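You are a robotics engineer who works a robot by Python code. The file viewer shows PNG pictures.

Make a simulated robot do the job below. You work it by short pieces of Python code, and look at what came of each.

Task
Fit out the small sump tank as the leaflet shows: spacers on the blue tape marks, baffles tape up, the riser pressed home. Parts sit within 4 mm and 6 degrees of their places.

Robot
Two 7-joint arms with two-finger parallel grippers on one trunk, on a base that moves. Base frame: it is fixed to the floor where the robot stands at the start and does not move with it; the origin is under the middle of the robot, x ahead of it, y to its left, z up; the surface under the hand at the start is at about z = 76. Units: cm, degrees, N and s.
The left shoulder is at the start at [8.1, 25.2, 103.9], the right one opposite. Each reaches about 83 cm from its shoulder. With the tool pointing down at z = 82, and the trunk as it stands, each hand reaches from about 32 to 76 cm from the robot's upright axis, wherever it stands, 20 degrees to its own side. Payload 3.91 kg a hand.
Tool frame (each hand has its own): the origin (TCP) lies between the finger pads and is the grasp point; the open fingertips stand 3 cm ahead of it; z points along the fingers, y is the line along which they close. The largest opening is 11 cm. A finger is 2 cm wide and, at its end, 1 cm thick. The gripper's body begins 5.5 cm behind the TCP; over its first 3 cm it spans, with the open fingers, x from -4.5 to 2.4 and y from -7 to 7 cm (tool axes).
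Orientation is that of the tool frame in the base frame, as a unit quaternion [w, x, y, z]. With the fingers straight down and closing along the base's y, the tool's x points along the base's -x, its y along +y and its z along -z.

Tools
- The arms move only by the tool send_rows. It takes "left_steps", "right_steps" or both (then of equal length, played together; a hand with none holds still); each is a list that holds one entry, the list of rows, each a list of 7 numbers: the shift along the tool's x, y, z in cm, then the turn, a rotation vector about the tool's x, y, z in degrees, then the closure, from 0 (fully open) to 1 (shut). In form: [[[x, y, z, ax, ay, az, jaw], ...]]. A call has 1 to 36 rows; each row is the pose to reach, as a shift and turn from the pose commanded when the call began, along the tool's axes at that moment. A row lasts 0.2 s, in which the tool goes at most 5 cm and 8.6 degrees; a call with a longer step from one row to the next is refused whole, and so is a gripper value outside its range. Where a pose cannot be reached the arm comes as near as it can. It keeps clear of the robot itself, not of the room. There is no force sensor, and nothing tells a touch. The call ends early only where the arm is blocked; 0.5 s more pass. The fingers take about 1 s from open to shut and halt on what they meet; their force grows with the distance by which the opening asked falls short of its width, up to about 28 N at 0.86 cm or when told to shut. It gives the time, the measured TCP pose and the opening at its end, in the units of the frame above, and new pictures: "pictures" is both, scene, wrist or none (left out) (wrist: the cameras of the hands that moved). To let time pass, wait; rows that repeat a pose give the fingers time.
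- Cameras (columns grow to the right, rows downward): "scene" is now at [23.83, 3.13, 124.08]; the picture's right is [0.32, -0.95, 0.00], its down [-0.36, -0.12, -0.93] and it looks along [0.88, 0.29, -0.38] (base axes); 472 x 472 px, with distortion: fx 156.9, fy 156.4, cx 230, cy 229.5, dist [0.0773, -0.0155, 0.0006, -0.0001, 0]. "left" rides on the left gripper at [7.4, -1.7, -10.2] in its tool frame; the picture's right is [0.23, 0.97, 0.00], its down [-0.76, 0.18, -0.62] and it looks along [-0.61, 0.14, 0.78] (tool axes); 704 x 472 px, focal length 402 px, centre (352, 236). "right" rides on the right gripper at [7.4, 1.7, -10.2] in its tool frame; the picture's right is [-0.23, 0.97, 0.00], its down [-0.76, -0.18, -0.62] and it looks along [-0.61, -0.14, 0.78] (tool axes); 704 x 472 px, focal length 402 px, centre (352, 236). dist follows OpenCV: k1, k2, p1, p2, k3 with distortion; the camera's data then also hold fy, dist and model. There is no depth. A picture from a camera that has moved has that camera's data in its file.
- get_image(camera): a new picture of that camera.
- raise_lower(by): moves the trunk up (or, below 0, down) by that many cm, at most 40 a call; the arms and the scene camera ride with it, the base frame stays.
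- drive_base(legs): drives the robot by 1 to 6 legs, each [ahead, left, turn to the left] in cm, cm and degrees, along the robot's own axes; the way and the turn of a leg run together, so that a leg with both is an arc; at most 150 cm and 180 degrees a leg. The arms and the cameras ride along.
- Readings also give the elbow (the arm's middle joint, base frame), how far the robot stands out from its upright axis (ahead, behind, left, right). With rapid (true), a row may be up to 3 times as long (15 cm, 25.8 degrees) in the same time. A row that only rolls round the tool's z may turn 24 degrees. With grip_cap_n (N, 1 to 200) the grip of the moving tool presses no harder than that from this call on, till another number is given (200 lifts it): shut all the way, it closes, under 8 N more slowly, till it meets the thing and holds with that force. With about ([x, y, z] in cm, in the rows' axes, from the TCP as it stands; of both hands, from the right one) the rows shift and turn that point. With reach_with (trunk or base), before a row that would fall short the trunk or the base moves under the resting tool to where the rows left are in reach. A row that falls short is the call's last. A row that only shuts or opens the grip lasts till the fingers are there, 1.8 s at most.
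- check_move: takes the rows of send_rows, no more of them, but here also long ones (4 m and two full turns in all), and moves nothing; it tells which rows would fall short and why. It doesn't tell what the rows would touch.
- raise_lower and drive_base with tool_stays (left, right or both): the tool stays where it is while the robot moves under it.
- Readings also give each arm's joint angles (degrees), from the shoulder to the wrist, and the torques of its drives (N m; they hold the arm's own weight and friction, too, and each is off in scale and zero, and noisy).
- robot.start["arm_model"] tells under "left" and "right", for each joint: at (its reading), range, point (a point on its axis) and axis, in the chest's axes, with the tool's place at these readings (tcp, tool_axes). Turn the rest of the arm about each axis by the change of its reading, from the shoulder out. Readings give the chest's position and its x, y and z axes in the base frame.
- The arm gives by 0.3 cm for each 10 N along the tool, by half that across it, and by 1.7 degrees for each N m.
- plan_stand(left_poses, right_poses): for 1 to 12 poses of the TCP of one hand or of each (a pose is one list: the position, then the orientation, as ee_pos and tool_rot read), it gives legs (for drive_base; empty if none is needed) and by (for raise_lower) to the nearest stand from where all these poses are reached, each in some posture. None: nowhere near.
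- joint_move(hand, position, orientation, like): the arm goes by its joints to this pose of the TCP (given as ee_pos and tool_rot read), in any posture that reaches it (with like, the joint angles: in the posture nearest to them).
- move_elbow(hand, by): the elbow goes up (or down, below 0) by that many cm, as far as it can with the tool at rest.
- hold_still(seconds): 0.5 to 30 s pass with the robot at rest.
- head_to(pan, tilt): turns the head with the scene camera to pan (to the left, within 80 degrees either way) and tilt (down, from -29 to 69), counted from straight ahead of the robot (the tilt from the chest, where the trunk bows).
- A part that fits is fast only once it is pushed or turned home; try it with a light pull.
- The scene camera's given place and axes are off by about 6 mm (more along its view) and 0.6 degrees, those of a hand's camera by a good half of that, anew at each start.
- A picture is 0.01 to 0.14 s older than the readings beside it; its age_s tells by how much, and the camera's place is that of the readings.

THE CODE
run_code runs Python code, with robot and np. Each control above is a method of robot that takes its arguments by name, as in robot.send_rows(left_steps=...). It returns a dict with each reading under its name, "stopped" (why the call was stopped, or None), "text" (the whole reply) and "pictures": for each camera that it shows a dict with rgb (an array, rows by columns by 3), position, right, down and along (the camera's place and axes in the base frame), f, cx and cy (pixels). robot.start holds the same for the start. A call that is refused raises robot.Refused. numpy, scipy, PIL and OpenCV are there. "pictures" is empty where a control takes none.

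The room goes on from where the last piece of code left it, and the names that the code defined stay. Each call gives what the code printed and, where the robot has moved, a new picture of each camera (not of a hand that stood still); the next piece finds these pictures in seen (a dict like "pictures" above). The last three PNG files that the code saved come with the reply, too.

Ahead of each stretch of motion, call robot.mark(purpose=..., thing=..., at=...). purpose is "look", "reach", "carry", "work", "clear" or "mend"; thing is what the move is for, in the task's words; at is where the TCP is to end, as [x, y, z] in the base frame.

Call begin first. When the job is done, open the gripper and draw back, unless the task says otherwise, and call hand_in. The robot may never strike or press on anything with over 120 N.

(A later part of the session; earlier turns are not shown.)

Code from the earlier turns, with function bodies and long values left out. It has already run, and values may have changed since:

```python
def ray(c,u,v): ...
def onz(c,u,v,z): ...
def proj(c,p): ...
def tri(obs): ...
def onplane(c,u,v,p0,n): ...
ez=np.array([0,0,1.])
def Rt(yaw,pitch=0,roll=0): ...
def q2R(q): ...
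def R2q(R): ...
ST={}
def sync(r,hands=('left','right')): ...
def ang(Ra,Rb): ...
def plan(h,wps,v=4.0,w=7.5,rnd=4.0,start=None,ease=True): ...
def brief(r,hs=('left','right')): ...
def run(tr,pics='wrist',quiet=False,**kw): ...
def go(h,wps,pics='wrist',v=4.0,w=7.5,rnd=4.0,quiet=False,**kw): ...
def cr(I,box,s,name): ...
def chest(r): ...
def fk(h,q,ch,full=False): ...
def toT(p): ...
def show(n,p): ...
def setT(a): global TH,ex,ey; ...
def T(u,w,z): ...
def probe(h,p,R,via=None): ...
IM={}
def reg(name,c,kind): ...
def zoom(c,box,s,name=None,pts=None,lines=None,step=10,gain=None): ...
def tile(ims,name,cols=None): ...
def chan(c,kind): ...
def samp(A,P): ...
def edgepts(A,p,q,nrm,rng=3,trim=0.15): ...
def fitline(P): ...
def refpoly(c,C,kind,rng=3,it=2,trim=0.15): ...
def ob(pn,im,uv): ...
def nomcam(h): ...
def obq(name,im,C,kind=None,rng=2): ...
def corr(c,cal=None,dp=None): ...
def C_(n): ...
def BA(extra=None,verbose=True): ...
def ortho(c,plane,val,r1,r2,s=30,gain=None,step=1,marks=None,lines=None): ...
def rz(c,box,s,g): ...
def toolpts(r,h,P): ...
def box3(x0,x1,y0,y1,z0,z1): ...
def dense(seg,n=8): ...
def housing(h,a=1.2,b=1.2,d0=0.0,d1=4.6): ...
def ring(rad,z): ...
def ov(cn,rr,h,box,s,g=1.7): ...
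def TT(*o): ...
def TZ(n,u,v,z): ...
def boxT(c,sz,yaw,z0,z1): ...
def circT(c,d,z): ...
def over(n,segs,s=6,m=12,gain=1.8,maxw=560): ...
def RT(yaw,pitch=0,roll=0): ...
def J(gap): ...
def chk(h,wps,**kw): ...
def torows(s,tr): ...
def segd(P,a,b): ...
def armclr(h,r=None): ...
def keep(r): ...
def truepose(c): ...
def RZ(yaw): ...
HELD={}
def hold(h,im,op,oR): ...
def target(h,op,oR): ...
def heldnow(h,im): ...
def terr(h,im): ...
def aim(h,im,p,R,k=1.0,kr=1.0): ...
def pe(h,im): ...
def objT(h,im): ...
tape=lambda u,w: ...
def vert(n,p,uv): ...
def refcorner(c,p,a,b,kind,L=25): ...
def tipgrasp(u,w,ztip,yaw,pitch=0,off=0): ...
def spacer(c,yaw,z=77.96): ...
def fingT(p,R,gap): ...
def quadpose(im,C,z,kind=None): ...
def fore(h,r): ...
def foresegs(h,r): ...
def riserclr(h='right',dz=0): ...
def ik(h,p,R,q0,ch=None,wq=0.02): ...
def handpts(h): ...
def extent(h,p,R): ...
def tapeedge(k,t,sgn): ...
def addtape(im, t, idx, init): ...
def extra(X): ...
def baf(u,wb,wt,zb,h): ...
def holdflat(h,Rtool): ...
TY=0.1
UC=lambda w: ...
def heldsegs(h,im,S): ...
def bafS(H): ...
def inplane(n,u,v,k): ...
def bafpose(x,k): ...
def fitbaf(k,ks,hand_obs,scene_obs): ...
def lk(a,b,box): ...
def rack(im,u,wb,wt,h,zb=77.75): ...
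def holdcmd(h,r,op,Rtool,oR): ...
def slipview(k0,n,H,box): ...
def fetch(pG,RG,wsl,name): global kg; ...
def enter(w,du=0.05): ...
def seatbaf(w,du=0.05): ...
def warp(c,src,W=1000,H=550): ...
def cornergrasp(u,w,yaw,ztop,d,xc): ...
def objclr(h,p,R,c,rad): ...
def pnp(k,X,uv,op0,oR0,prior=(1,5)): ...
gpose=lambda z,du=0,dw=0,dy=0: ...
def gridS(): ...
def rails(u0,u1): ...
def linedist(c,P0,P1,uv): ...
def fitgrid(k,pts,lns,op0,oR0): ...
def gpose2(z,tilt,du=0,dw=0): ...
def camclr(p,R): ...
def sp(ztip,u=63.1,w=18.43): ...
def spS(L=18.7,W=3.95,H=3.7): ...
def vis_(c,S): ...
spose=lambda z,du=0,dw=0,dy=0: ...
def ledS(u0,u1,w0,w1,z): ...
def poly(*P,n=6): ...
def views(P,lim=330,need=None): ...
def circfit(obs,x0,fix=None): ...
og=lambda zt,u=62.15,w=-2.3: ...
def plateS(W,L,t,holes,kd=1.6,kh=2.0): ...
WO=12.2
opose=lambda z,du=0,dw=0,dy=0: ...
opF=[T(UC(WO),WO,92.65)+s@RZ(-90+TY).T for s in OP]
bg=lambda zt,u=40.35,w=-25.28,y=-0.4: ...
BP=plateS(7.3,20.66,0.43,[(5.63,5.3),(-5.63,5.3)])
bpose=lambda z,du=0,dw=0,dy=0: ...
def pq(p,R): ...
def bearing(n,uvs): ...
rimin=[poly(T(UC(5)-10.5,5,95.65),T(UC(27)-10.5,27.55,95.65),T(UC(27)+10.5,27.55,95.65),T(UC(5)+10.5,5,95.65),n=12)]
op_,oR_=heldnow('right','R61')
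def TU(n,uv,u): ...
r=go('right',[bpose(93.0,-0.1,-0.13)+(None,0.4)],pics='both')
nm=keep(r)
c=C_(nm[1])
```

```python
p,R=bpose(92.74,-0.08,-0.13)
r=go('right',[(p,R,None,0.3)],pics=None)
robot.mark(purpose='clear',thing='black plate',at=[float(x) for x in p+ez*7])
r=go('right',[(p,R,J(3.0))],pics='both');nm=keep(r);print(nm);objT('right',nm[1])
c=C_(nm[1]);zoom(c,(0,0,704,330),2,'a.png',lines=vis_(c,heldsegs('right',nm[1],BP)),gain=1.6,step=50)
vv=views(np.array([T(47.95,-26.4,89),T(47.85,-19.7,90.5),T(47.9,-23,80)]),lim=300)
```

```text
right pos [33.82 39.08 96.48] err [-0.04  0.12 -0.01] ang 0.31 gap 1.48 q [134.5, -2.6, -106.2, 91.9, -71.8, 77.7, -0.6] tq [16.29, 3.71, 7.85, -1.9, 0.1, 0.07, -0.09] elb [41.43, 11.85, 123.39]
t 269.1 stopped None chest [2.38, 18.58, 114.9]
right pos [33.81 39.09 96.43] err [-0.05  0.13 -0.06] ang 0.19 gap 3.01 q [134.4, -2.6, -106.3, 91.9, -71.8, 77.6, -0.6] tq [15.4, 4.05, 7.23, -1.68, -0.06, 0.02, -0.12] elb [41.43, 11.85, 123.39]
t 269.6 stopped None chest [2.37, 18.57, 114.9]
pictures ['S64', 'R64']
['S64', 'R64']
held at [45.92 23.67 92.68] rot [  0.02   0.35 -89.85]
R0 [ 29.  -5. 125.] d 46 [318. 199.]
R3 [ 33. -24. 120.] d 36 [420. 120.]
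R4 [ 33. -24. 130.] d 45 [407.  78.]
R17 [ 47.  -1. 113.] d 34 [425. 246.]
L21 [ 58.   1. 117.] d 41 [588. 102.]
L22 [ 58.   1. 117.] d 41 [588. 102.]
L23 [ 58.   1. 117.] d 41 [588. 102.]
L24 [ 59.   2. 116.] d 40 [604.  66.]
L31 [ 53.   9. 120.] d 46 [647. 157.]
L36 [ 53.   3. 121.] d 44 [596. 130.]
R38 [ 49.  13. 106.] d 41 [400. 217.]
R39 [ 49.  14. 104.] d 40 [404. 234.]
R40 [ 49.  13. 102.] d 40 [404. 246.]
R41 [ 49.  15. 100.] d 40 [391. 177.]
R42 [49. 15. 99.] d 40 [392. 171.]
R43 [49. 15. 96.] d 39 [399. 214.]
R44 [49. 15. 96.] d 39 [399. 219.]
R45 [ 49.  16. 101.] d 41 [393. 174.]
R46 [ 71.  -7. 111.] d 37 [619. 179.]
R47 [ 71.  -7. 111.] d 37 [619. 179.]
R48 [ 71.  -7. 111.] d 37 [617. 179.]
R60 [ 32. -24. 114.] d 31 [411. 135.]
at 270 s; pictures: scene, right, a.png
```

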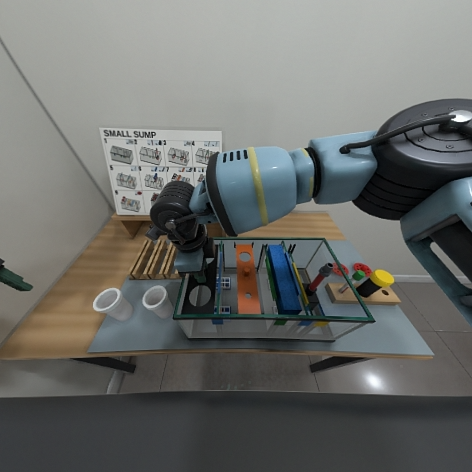

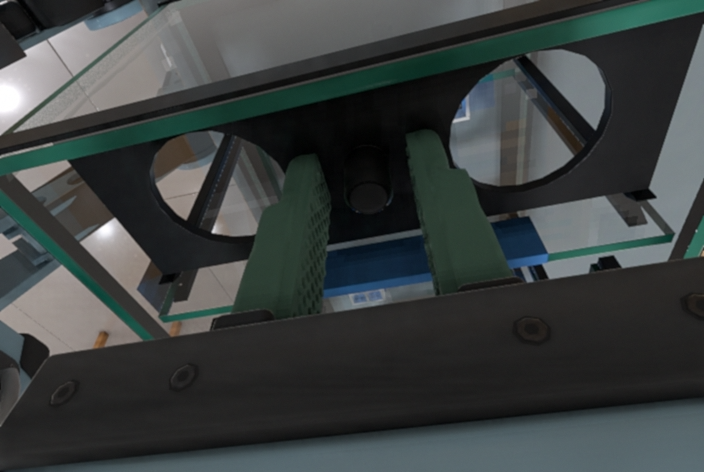

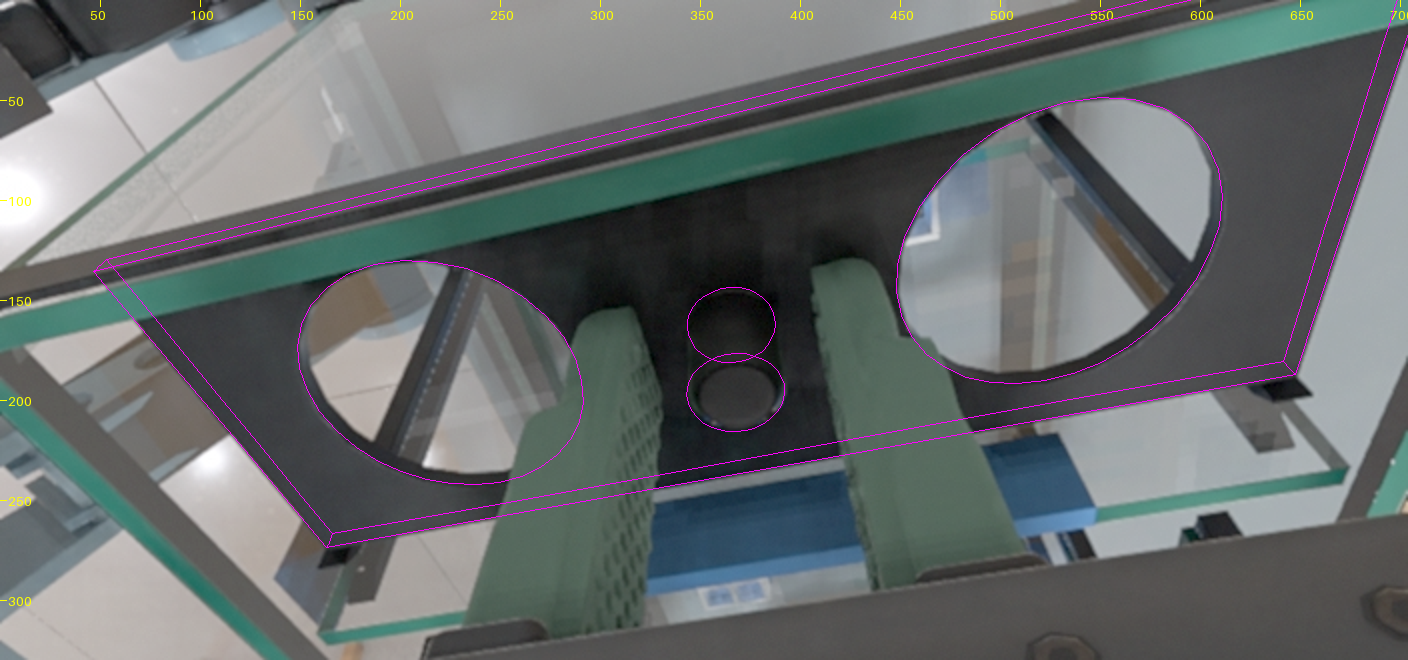

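```python
def cylS(u,w,parts): return [circT((u,w),d,z) for d,z in parts]
HS=cylS(47.95,-26.4,[(4.3,89.2),(4.3,87.4),(3.2,79.7)]);TS=cylS(47.85,-19.7,[(2.0,90.9),(2.0,89.0),(1.1,79.7)])
tile([over(n,HS+TS,s=6,maxw=620,gain=1.4) for n in ('R3','R46','R17','R42')],'a.png',cols=2)
```

```text
at 270 s; pictures: a.png
```

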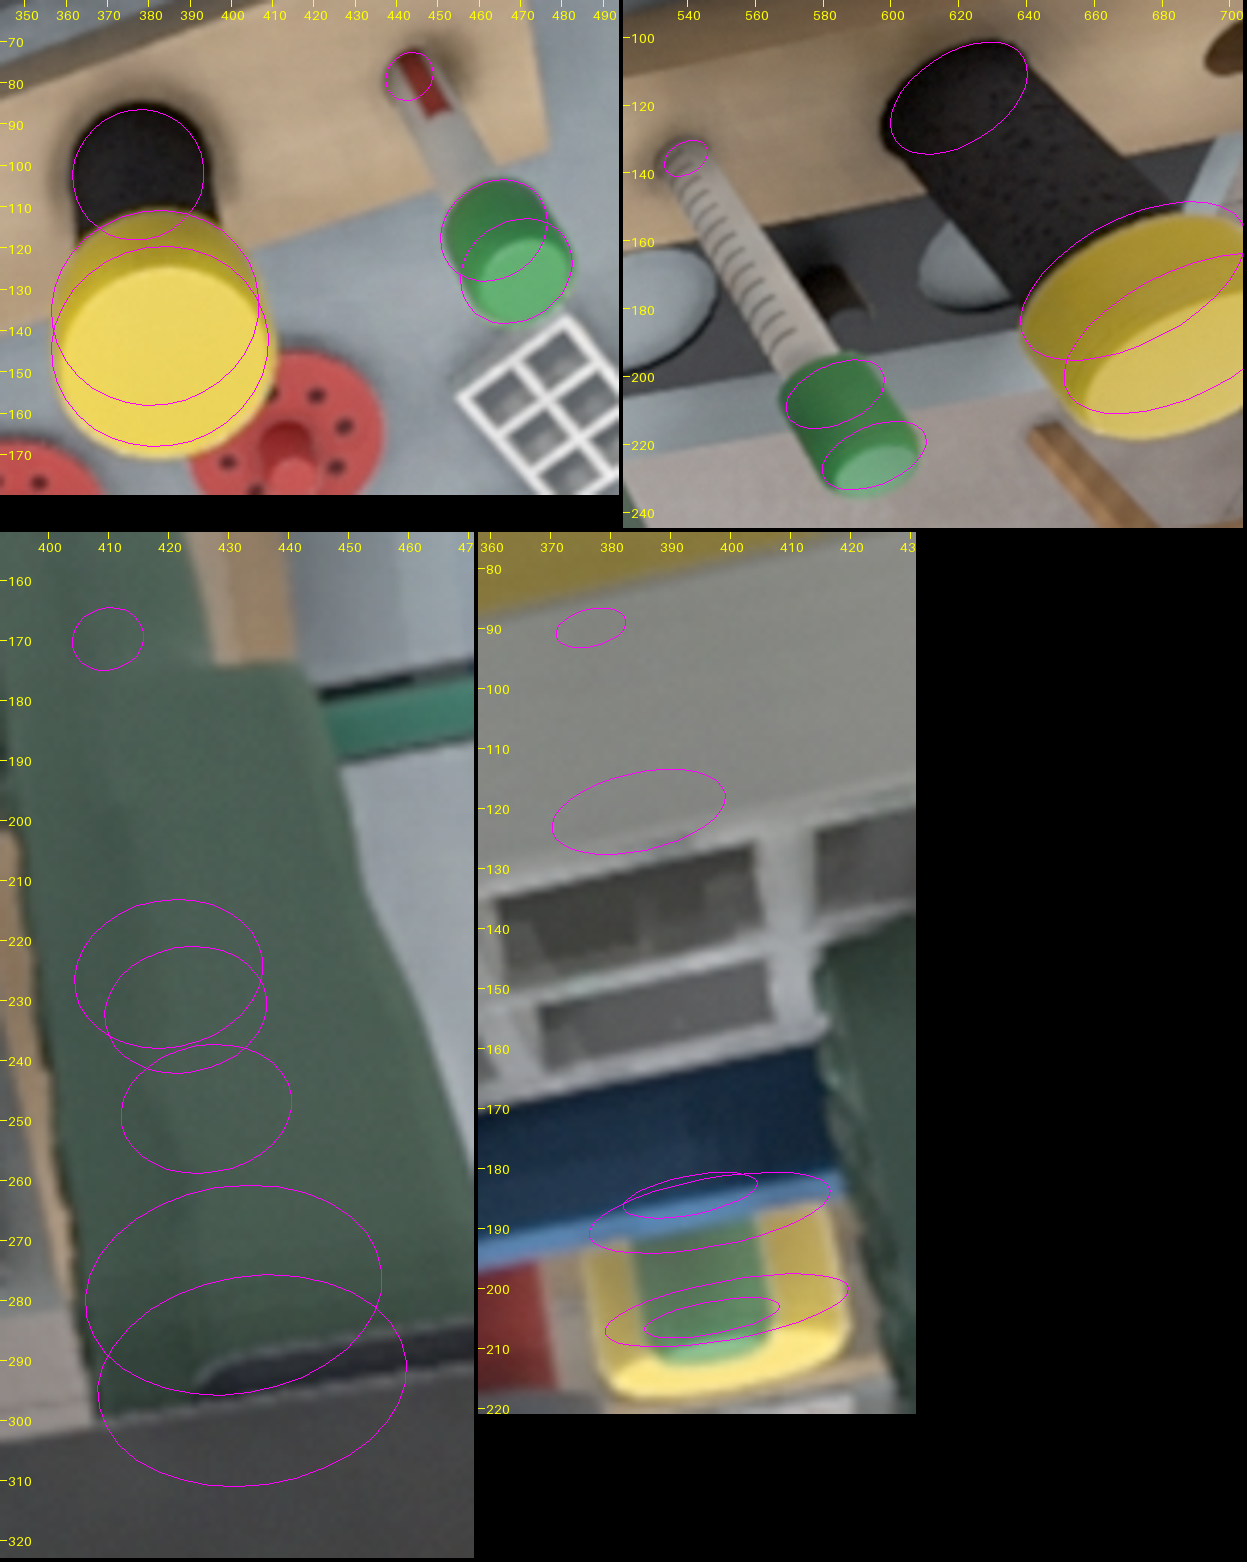

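```python
YH=-135
hg=lambda zt,u=47.95,w=-26.4:tipgrasp(u,w,zt,YH,0)
p,R=ST['right']['p'].copy(),ST['right']['R'].copy()
wr=[(p+ez*7.5,R,None,2.5),(T(47,-10,104.5),RT(-122),J(5.5)),(hg(99)[0],hg(99)[1],J(6.2)),hg(92.5)+(J(6.2),2.5)]
chk('right',wr+[hg(88.2)+(None,)])
robot.mark(purpose='reach',thing='heater',at=[float(x) for x in hg(88.3)[0]])
r=go('right',wr,pics='both',rnd=3);nm=keep(r);print(nm);armclr('right')
HS=cylS(47.95,-26.4,[(4.4,90.0),(4.4,87.6),(3.2,79.7)]);TS=cylS(47.85,-19.7,[(2.0,91.3),(2.0,88.9),(1.05,79.7)])
c=C_(nm[1]);zoom(c,(100,0,550,330),2.6,'a.png',lines=vis_(c,HS+TS),gain=1.3,step=20)
bpF=[T(45.87,23.7,92.68)+s@RZ(-90+TY).T for s in BP]
c=C_(nm[0]);zoom(c,(165,230,310,330),7,'b.png',gain=1.5,step=10,lines=vis_(c,bpF))
```

```text
right 20 every row is in reach
right pos [54.11 -6.97 95.36] err [-0.18  0.02 -0.14] ang 0.23 gap 6.17 q [139.6, 77.4, -116.4, 111.6, -86.4, 85.1, -11.5] tq [11.2, -3.03, 8.2, 0.34, -0.08, -0.06, -0.01] elb [34.26, -30.6, 116.83]
t 273.8 stopped None chest [2.32, 18.45, 115.14]
pictures ['S65', 'R65']
['S65', 'R65']
 arm: elbow [ 21. -41. 117.] wrist [ 48. -26. 114.] forearm axis to rim 23.6 TCP [ 47.79 -26.32  95.36]
at 274 s; pictures: scene, right, a.png, b.png
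```

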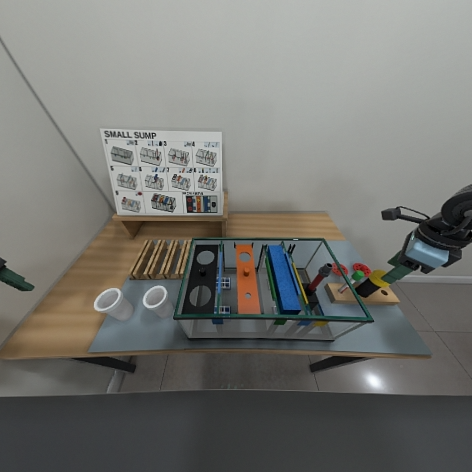

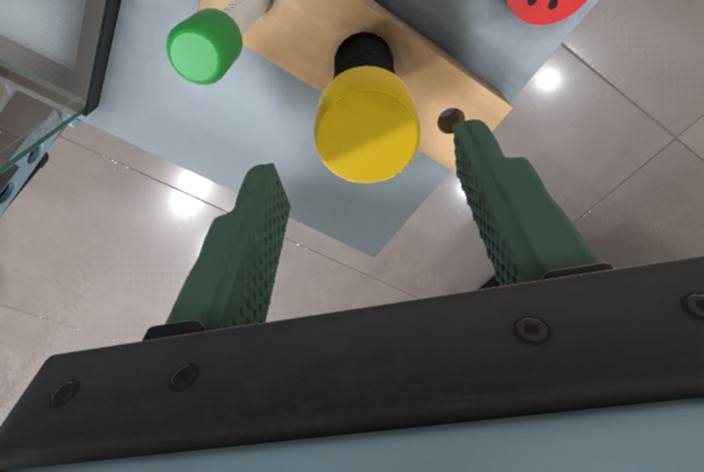

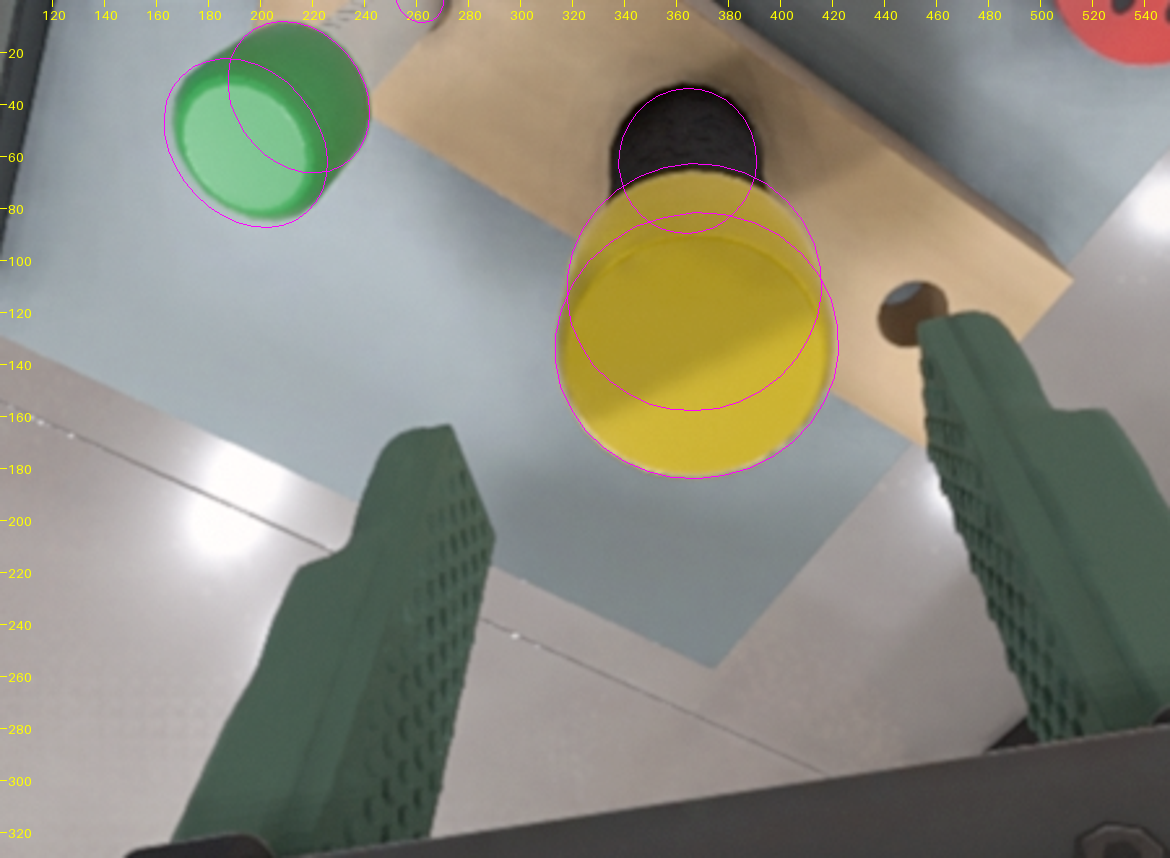

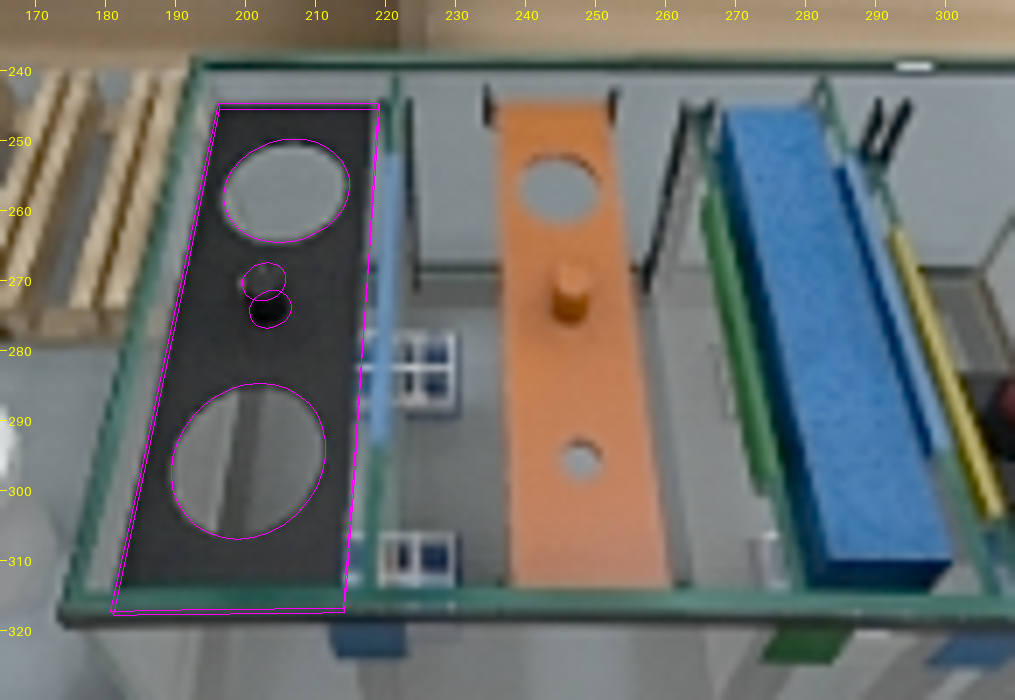

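```python
p,R=truepose(IM['R65']);off=toT(p)-toT(ST['right']['p']);print('offset',off)
pg,Rg=hg(88.25,47.95-off[0]*0.7,-26.4-off[1]*0.7)
r=go('right',[(pg,Rg,J(5.6))],pics=None,v=1.5)
r=go('right',[(pg,Rg,J(3.4))],pics='wrist');nm=keep(r);print(nm)
c=C_(nm[0]);zoom(c,(100,0,550,330),2.4,'a.png',lines=vis_(c,HS+TS),gain=1.3,step=20)
hold('right',nm[0],T(47.95,-26.4,76.7),RZ(0))
hpose=lambda z,du=0,dw=0,yaw=0:target('right',T(UC(WO)+5.64+du,WO+dw,z),RZ(yaw))
wr=[(pg+ez*1.0,Rg,None,0.6),(pg+ez*4,Rg,None,1.5),(pg+ez*21,Rg,None,3.5),target('right',T(52,-8,97.7),RZ(0))+(None,3.5),hpose(97.4)+(None,3.5),hpose(93.9)+(None,1.5)]
chk('right',wr+[hpose(82.1)+(None,)])
```

```text
offset [-0.09  0.06 -0.03]
right pos [54.29 -6.99 91.22] err [-0.08  0.01 -0.03] ang 0.23 gap 5.57 q [138.6, 76.2, -122.7, 111.1, -88.9, 78.0, -11.3] tq [10.95, -2.78, 8.31, 0.48, -0.08, 0.0, -0.06] elb [34.7, -29.96, 116.52]
t 275.2 stopped None chest [2.49, 18.63, 114.96]
right pos [54.29 -6.99 91.23] err [-0.08  0.01 -0.02] ang 0.23 gap 4.28 q [138.6, 76.3, -122.7, 111.1, -88.8, 78.0, -11.3] tq [10.86, -3.43, 7.99, 0.3, 0.0, 0.05, -0.1] elb [34.7, -29.96, 116.52]
t 275.8 stopped None chest [2.49, 18.63, 114.96]
pictures ['R66']
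['R66']
in hand [-0.06  0.1  14.26]
right 25 every row is in reach
at 276 s; pictures: scene, right, a.png
```

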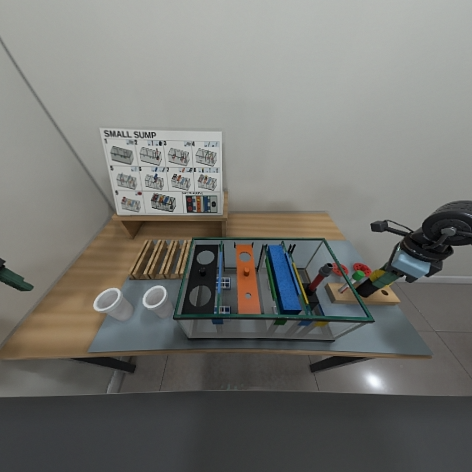

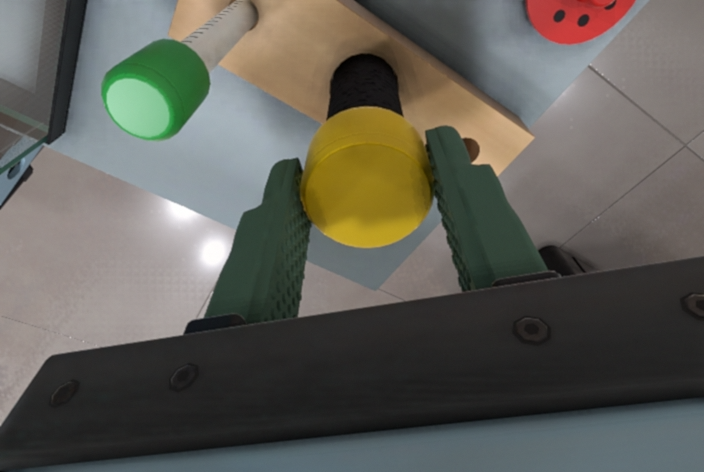

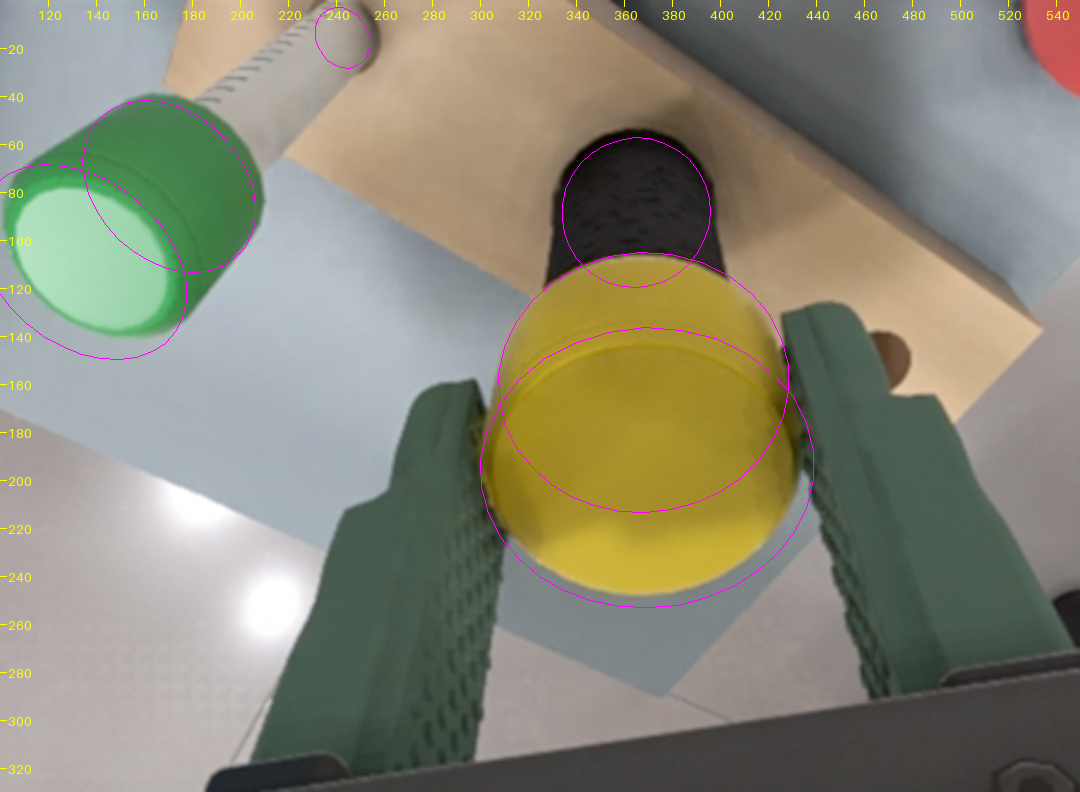

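```python
HELD['right']=(np.array([0,0,14.5]),HELD['right'][1]);HELD['right']=(HELD['right'][0],Rg.T@RZ(0))
wr=[(pg+ez*1.0,Rg,None,0.6),(pg+ez*4,Rg,None,1.5),(pg+ez*21.3,Rg,None,3.5),target('right',T(52,-8,97.8),RZ(0))+(None,3.5),hpose(97.6)+(None,3.5),hpose(94.0)+(None,1.5)]
robot.mark(purpose='carry',thing='heater',at=[float(x) for x in hpose(82.1)[0]])
r=go('right',wr,pics='both',rnd=1.5);nm=keep(r);print(nm);armclr('right');objT('right',nm[1])
ci3=lambda d,z:np.array([[d/2*np.cos(a),d/2*np.sin(a),z] for a in np.linspace(0,2*np.pi,33)])
HM=[ci3(3.2,0),ci3(4.4,11.0),ci3(4.4,13.2)]
c=C_(nm[1]);zoom(c,(220,0,520,260),3.6,'a.png',lines=vis_(c,heldsegs('right',nm[1],HM))+[(x,(0,255,255)) for x in vis_(c,opF)],gain=1.4,step=20)
c=C_(nm[0]);zoom(c,(215,195,280,285),10,'b.png',gain=1.5,step=10,lines=vis_(c,heldsegs('right',nm[1],HM))+[(x,(0,255,255)) for x in vis_(c,opF)])
```

```text
right pos [ 43.5   30.27 108.46] err [ 0.03  0.03 -0.04] ang 0.23 gap 4.28 q [144.3, 18.4, -102.6, 95.0, -63.6, 84.9, 28.0] tq [17.19, 2.26, 7.34, -2.62, -0.07, 0.02, -0.07] elb [43.33, -0.56, 128.65]
t 280.8 stopped None chest [2.5, 18.59, 115.04]
pictures ['S66', 'R67']
['S66', 'R67']
 arm: elbow [ 40. -16. 129.] wrist [ 52.  12. 127.] forearm axis to rim 32.2 TCP [ 51.57  12.22 108.46]
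held at [51.61 12.33 93.95] rot [ 0.15  0.18 -0.25]
at 281 s; pictures: scene, right, a.png, b.png
```

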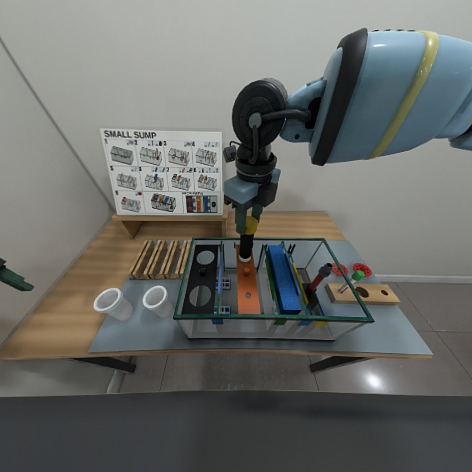

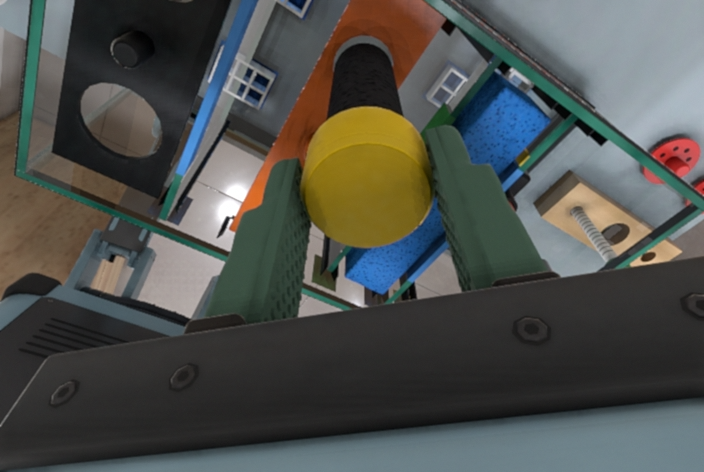

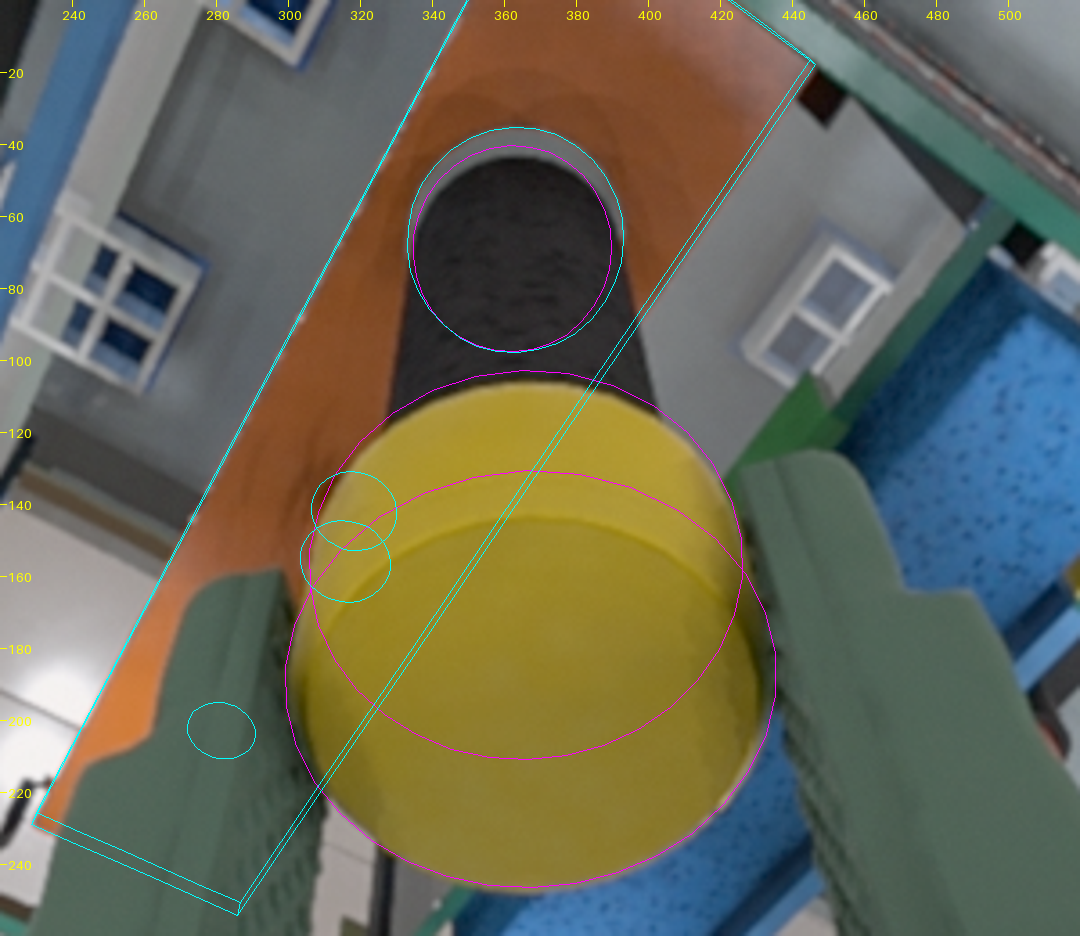

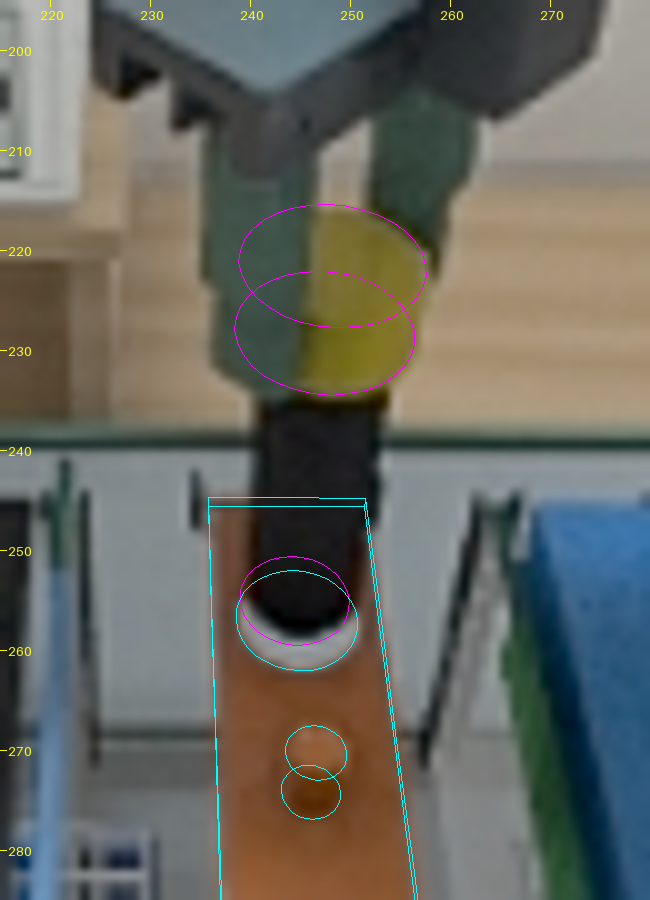

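```python
r=go('right',[hpose(92.0,-0.04,-0.04)+(None,0.5)],pics='both');nm=keep(r);print(nm);objT('right',nm[1])
c=C_(nm[1]);zoom(c,(280,10,460,260),3.6,'a.png',lines=vis_(c,heldsegs('right',nm[1],HM))+[(x,(0,255,255)) for x in vis_(c,opF)],gain=1.4,step=20)
```

```text
right pos [ 43.46  30.13 106.43] err [ 0.01 -0.06 -0.07] ang 0.23 gap 4.28 q [142.6, 18.6, -103.6, 96.6, -65.4, 83.0, 29.0] tq [17.52, 3.11, 8.12, -2.33, -0.1, -0.01, -0.1] elb [43.56, -0.62, 127.75]
t 282.3 stopped None chest [2.5, 18.59, 115.04]
pictures ['S67', 'R68']
['S67', 'R68']
held at [51.58 12.23 91.79] rot [ 0.2   0.08 -0.37]
at 282 s; pictures: scene, right, a.png
```

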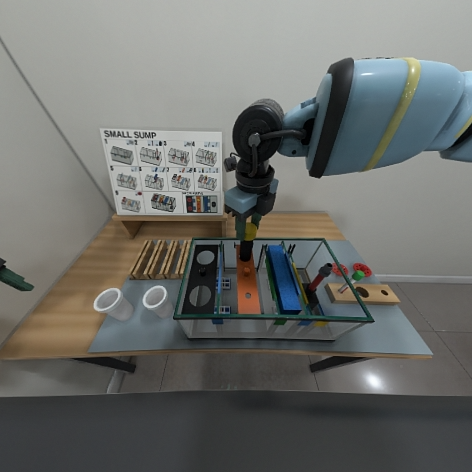

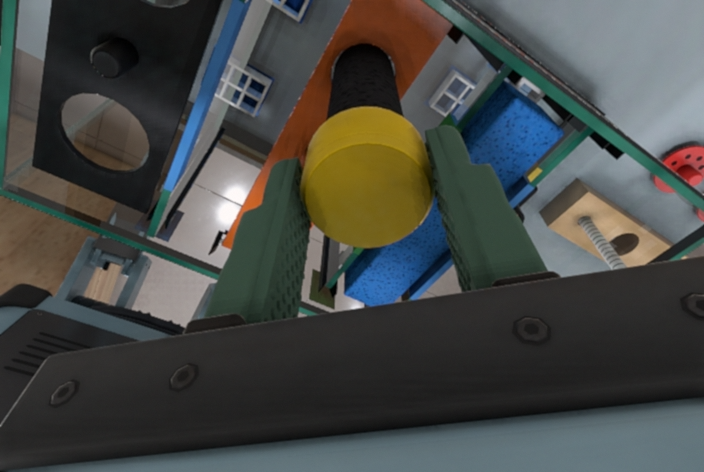

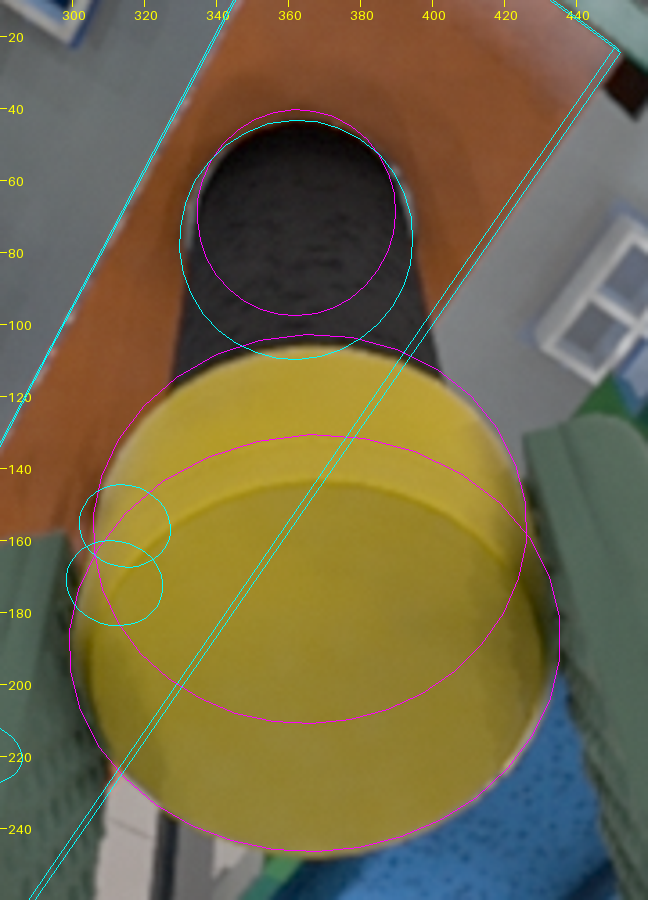

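```python
r=go('right',[hpose(84,-0.04,-0.04)+(None,1.6),hpose(82.4,-0.04,-0.04)+(None,0.7)],pics='both',rnd=0.5);nm=keep(r);print(nm);objT('right',nm[1])
c=C_(nm[1]);zoom(c,(230,10,500,290),3.2,'a.png',lines=vis_(c,heldsegs('right',nm[1],HM))+[(x,(0,255,255)) for x in vis_(c,opF)],gain=1.4,step=20)
c=C_(nm[0]);zoom(c,(215,225,280,300),11,'b.png',gain=1.5,step=10,lines=vis_(c,heldsegs('right',nm[1],HM))+[(x,(0,255,255)) for x in vis_(c,opF)])
```

```text
right pos [43.46 30.3  96.83] err [ 0.01  0.11 -0.07] ang 0.23 gap 4.28 q [134.9, 17.8, -109.8, 100.0, -74.1, 73.8, 32.3] tq [17.48, 2.75, 8.03, -1.16, -0.13, -0.05, -0.09] elb [45.2, 0.26, 123.61]
t 284.4 stopped None chest [2.51, 18.6, 115.03]
pictures ['S68', 'R69']
['S68', 'R69']
held at [51.57 12.26 82.29] rot [ 0.14 -0.02 -0.26]
at 284 s; pictures: scene, right, a.png, b.png
```

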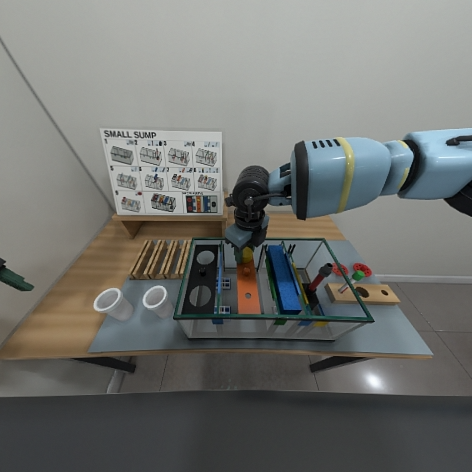

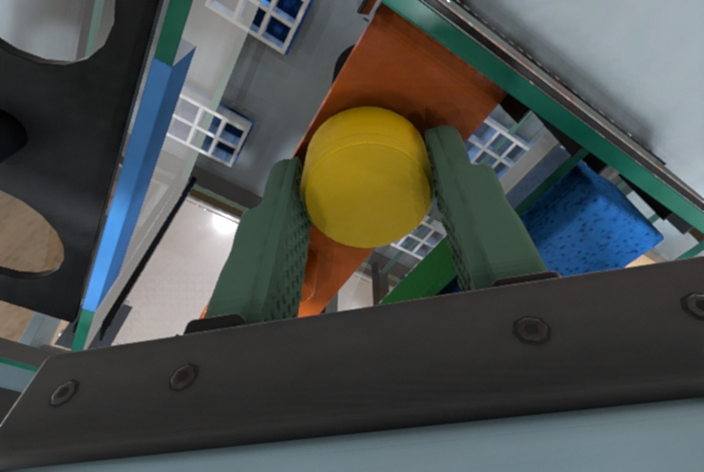

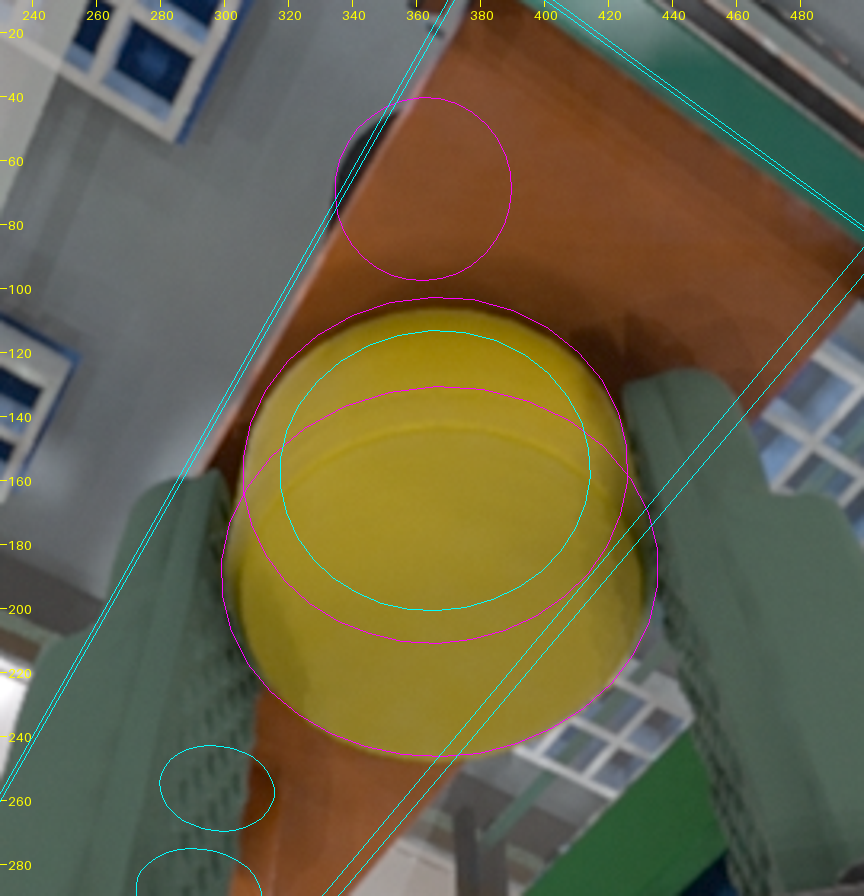

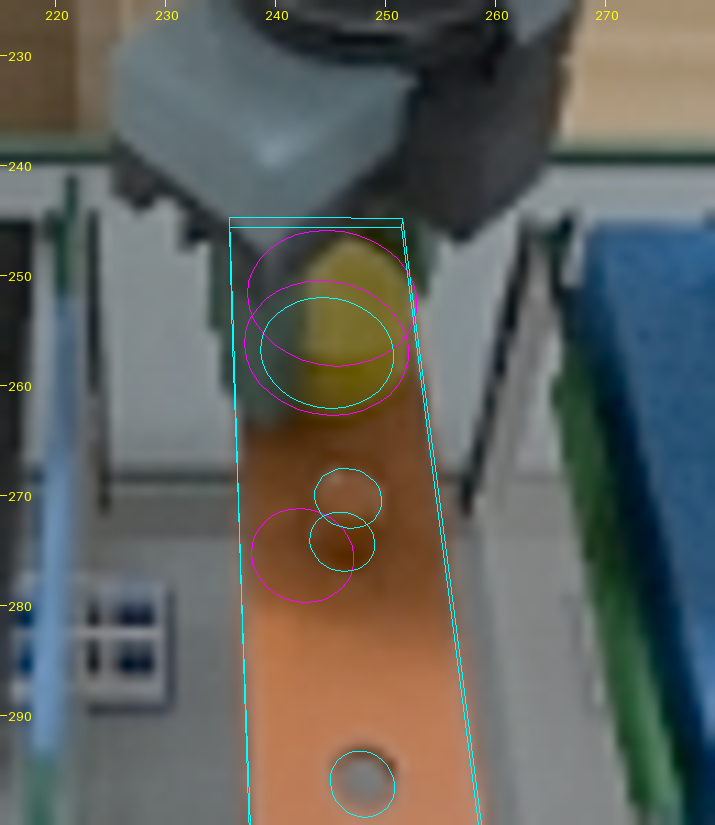

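```python
p,R=hpose(82.15,-0.04,-0.12)
r=go('right',[(p,R,None,0.3)],pics=None)
robot.mark(purpose='clear',thing='heater',at=[float(x) for x in p+ez*7])
r=go('right',[(p,R,J(5.3))],pics='wrist');nm=keep(r);print(nm);objT('right',nm[0])
c=C_(nm[0]);zoom(c,(230,10,500,290),3.0,'a.png',lines=vis_(c,heldsegs('right',nm[0],HM))+[(x,(0,255,255)) for x in vis_(c,opF)],gain=1.4,step=20)
tg=lambda zt,u=47.85,w=-19.7:tipgrasp(u,w,zt,YH,0)
wr=[(p+ez*7.5,R,None,2.5),(T(49.5,-10,104),R,J(4.0)),(tg(99)[0],R,J(3.8)),tg(93.5)+(J(3.8),2.5)]
chk('right',wr+[tg(89.2)+(None,)]);extent('right',*tg(89.2));print(objclr('right',*tg(89.2),(45.87,-7.67),1.4))
```

```text
right pos [43.48 30.08 96.63] err [-0.   -0.03 -0.02] ang 0.31 gap 4.28 q [134.8, 18.0, -109.9, 100.1, -74.3, 73.6, 32.3] tq [16.23, 1.29, 7.04, -1.65, -0.04, 0.03, -0.1] elb [45.45, 0.1, 123.57]
t 285.0 stopped None chest [2.49, 18.59, 115.04]
right pos [43.34 30.13 96.49] err [-0.14  0.02 -0.16] ang 0.37 gap 5.28 q [134.7, 18.0, -109.9, 100.2, -74.3, 73.5, 32.3] tq [17.53, 2.12, 7.69, -1.41, -0.18, -0.09, -0.05] elb [45.14, 0.26, 123.28]
t 285.8 stopped None chest [2.5, 18.59, 115.03]
pictures ['R70']
['R70']
held at [51.45 12.16 82.  ] rot [ 0.37  0.   -0.32]
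right 15 every row is in reach
 hand spans [ 42.05 -25.5   97.7 ] [ 57.04 -13.35 105.11]
(np.float64(4.85), np.float64(10.56))
at 286 s; pictures: scene, right, a.png
```

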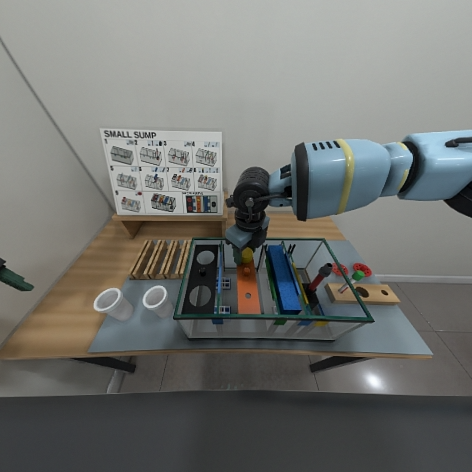

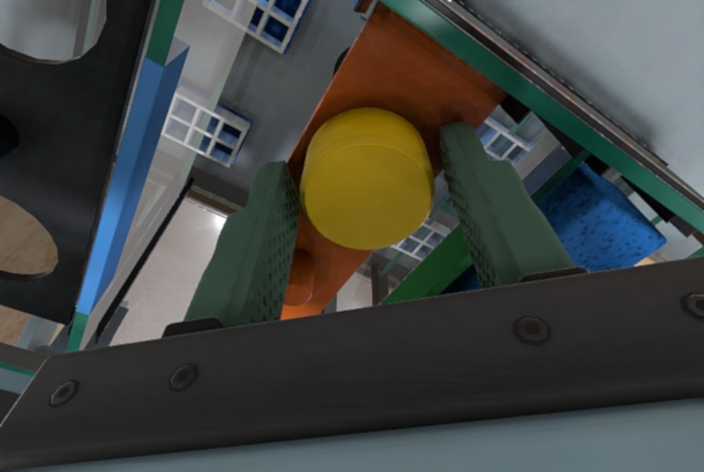

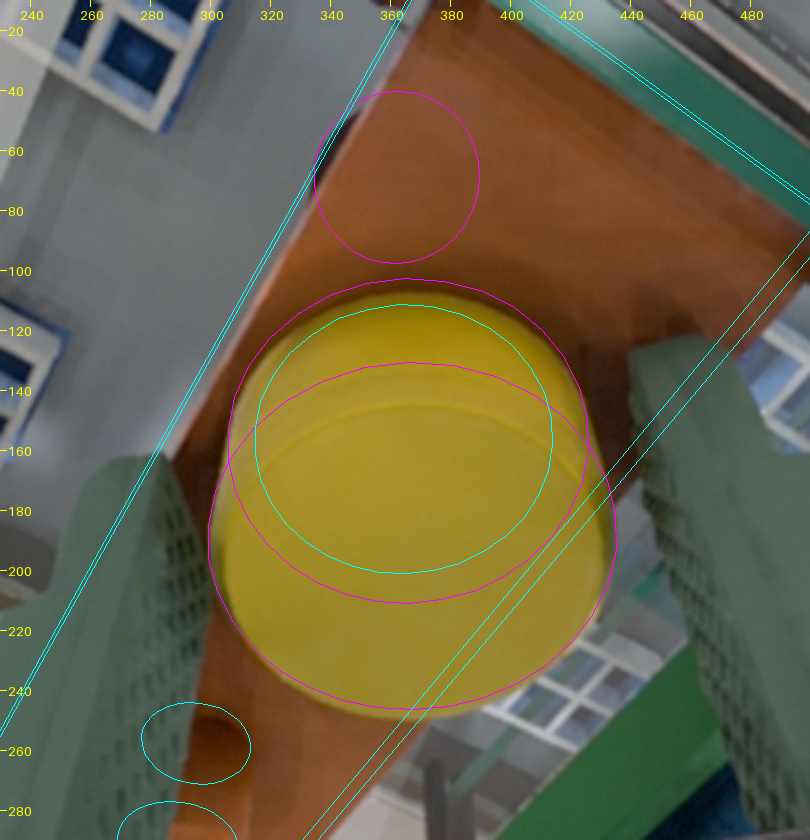

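```python
robot.mark(purpose='reach',thing='thermometer',at=[float(x) for x in tg(89.3)[0]])
r=go('right',wr,pics='both',rnd=3);nm=keep(r);print(nm);armclr('right')
c=C_(nm[1]);zoom(c,(290,0,440,200),5,'a.png',lines=vis_(c,TS),gain=1.3,step=20)
hF=[T(UC(WO)+5.64,WO,82.1)+s for s in HM[1:]]
c=C_(nm[0]);zoom(c,(215,225,280,325),9,'b.png',gain=1.5,step=10,lines=vis_(c,hF)+[(x,(0,255,255)) for x in vis_(c,opF)])
p,R=truepose(IM[nm[1]]);off=toT(p)-toT(ST['right']['p']);print('offset',off)
```

```text
right pos [51.73 -0.8  96.46] err [-0.01 -0.01 -0.04] ang 0.27 gap 3.9 q [140.6, 70.4, -116.4, 117.1, -84.3, 83.6, -0.1] tq [11.67, -2.72, 8.47, -0.32, -0.06, -0.08, -0.11] elb [37.02, -27.33, 118.56]
t 289.0 stopped None chest [2.49, 18.58, 115.09]
pictures ['S69', 'R71']
['S69', 'R71']
 arm: elbow [ 24. -39. 119.] wrist [ 48. -20. 115.] forearm axis to rim 21.2 TCP [ 47.84 -19.7   96.46]
offset [ 0.05 -0.11 -0.05]
at 289 s; pictures: scene, right, a.png, b.png
```

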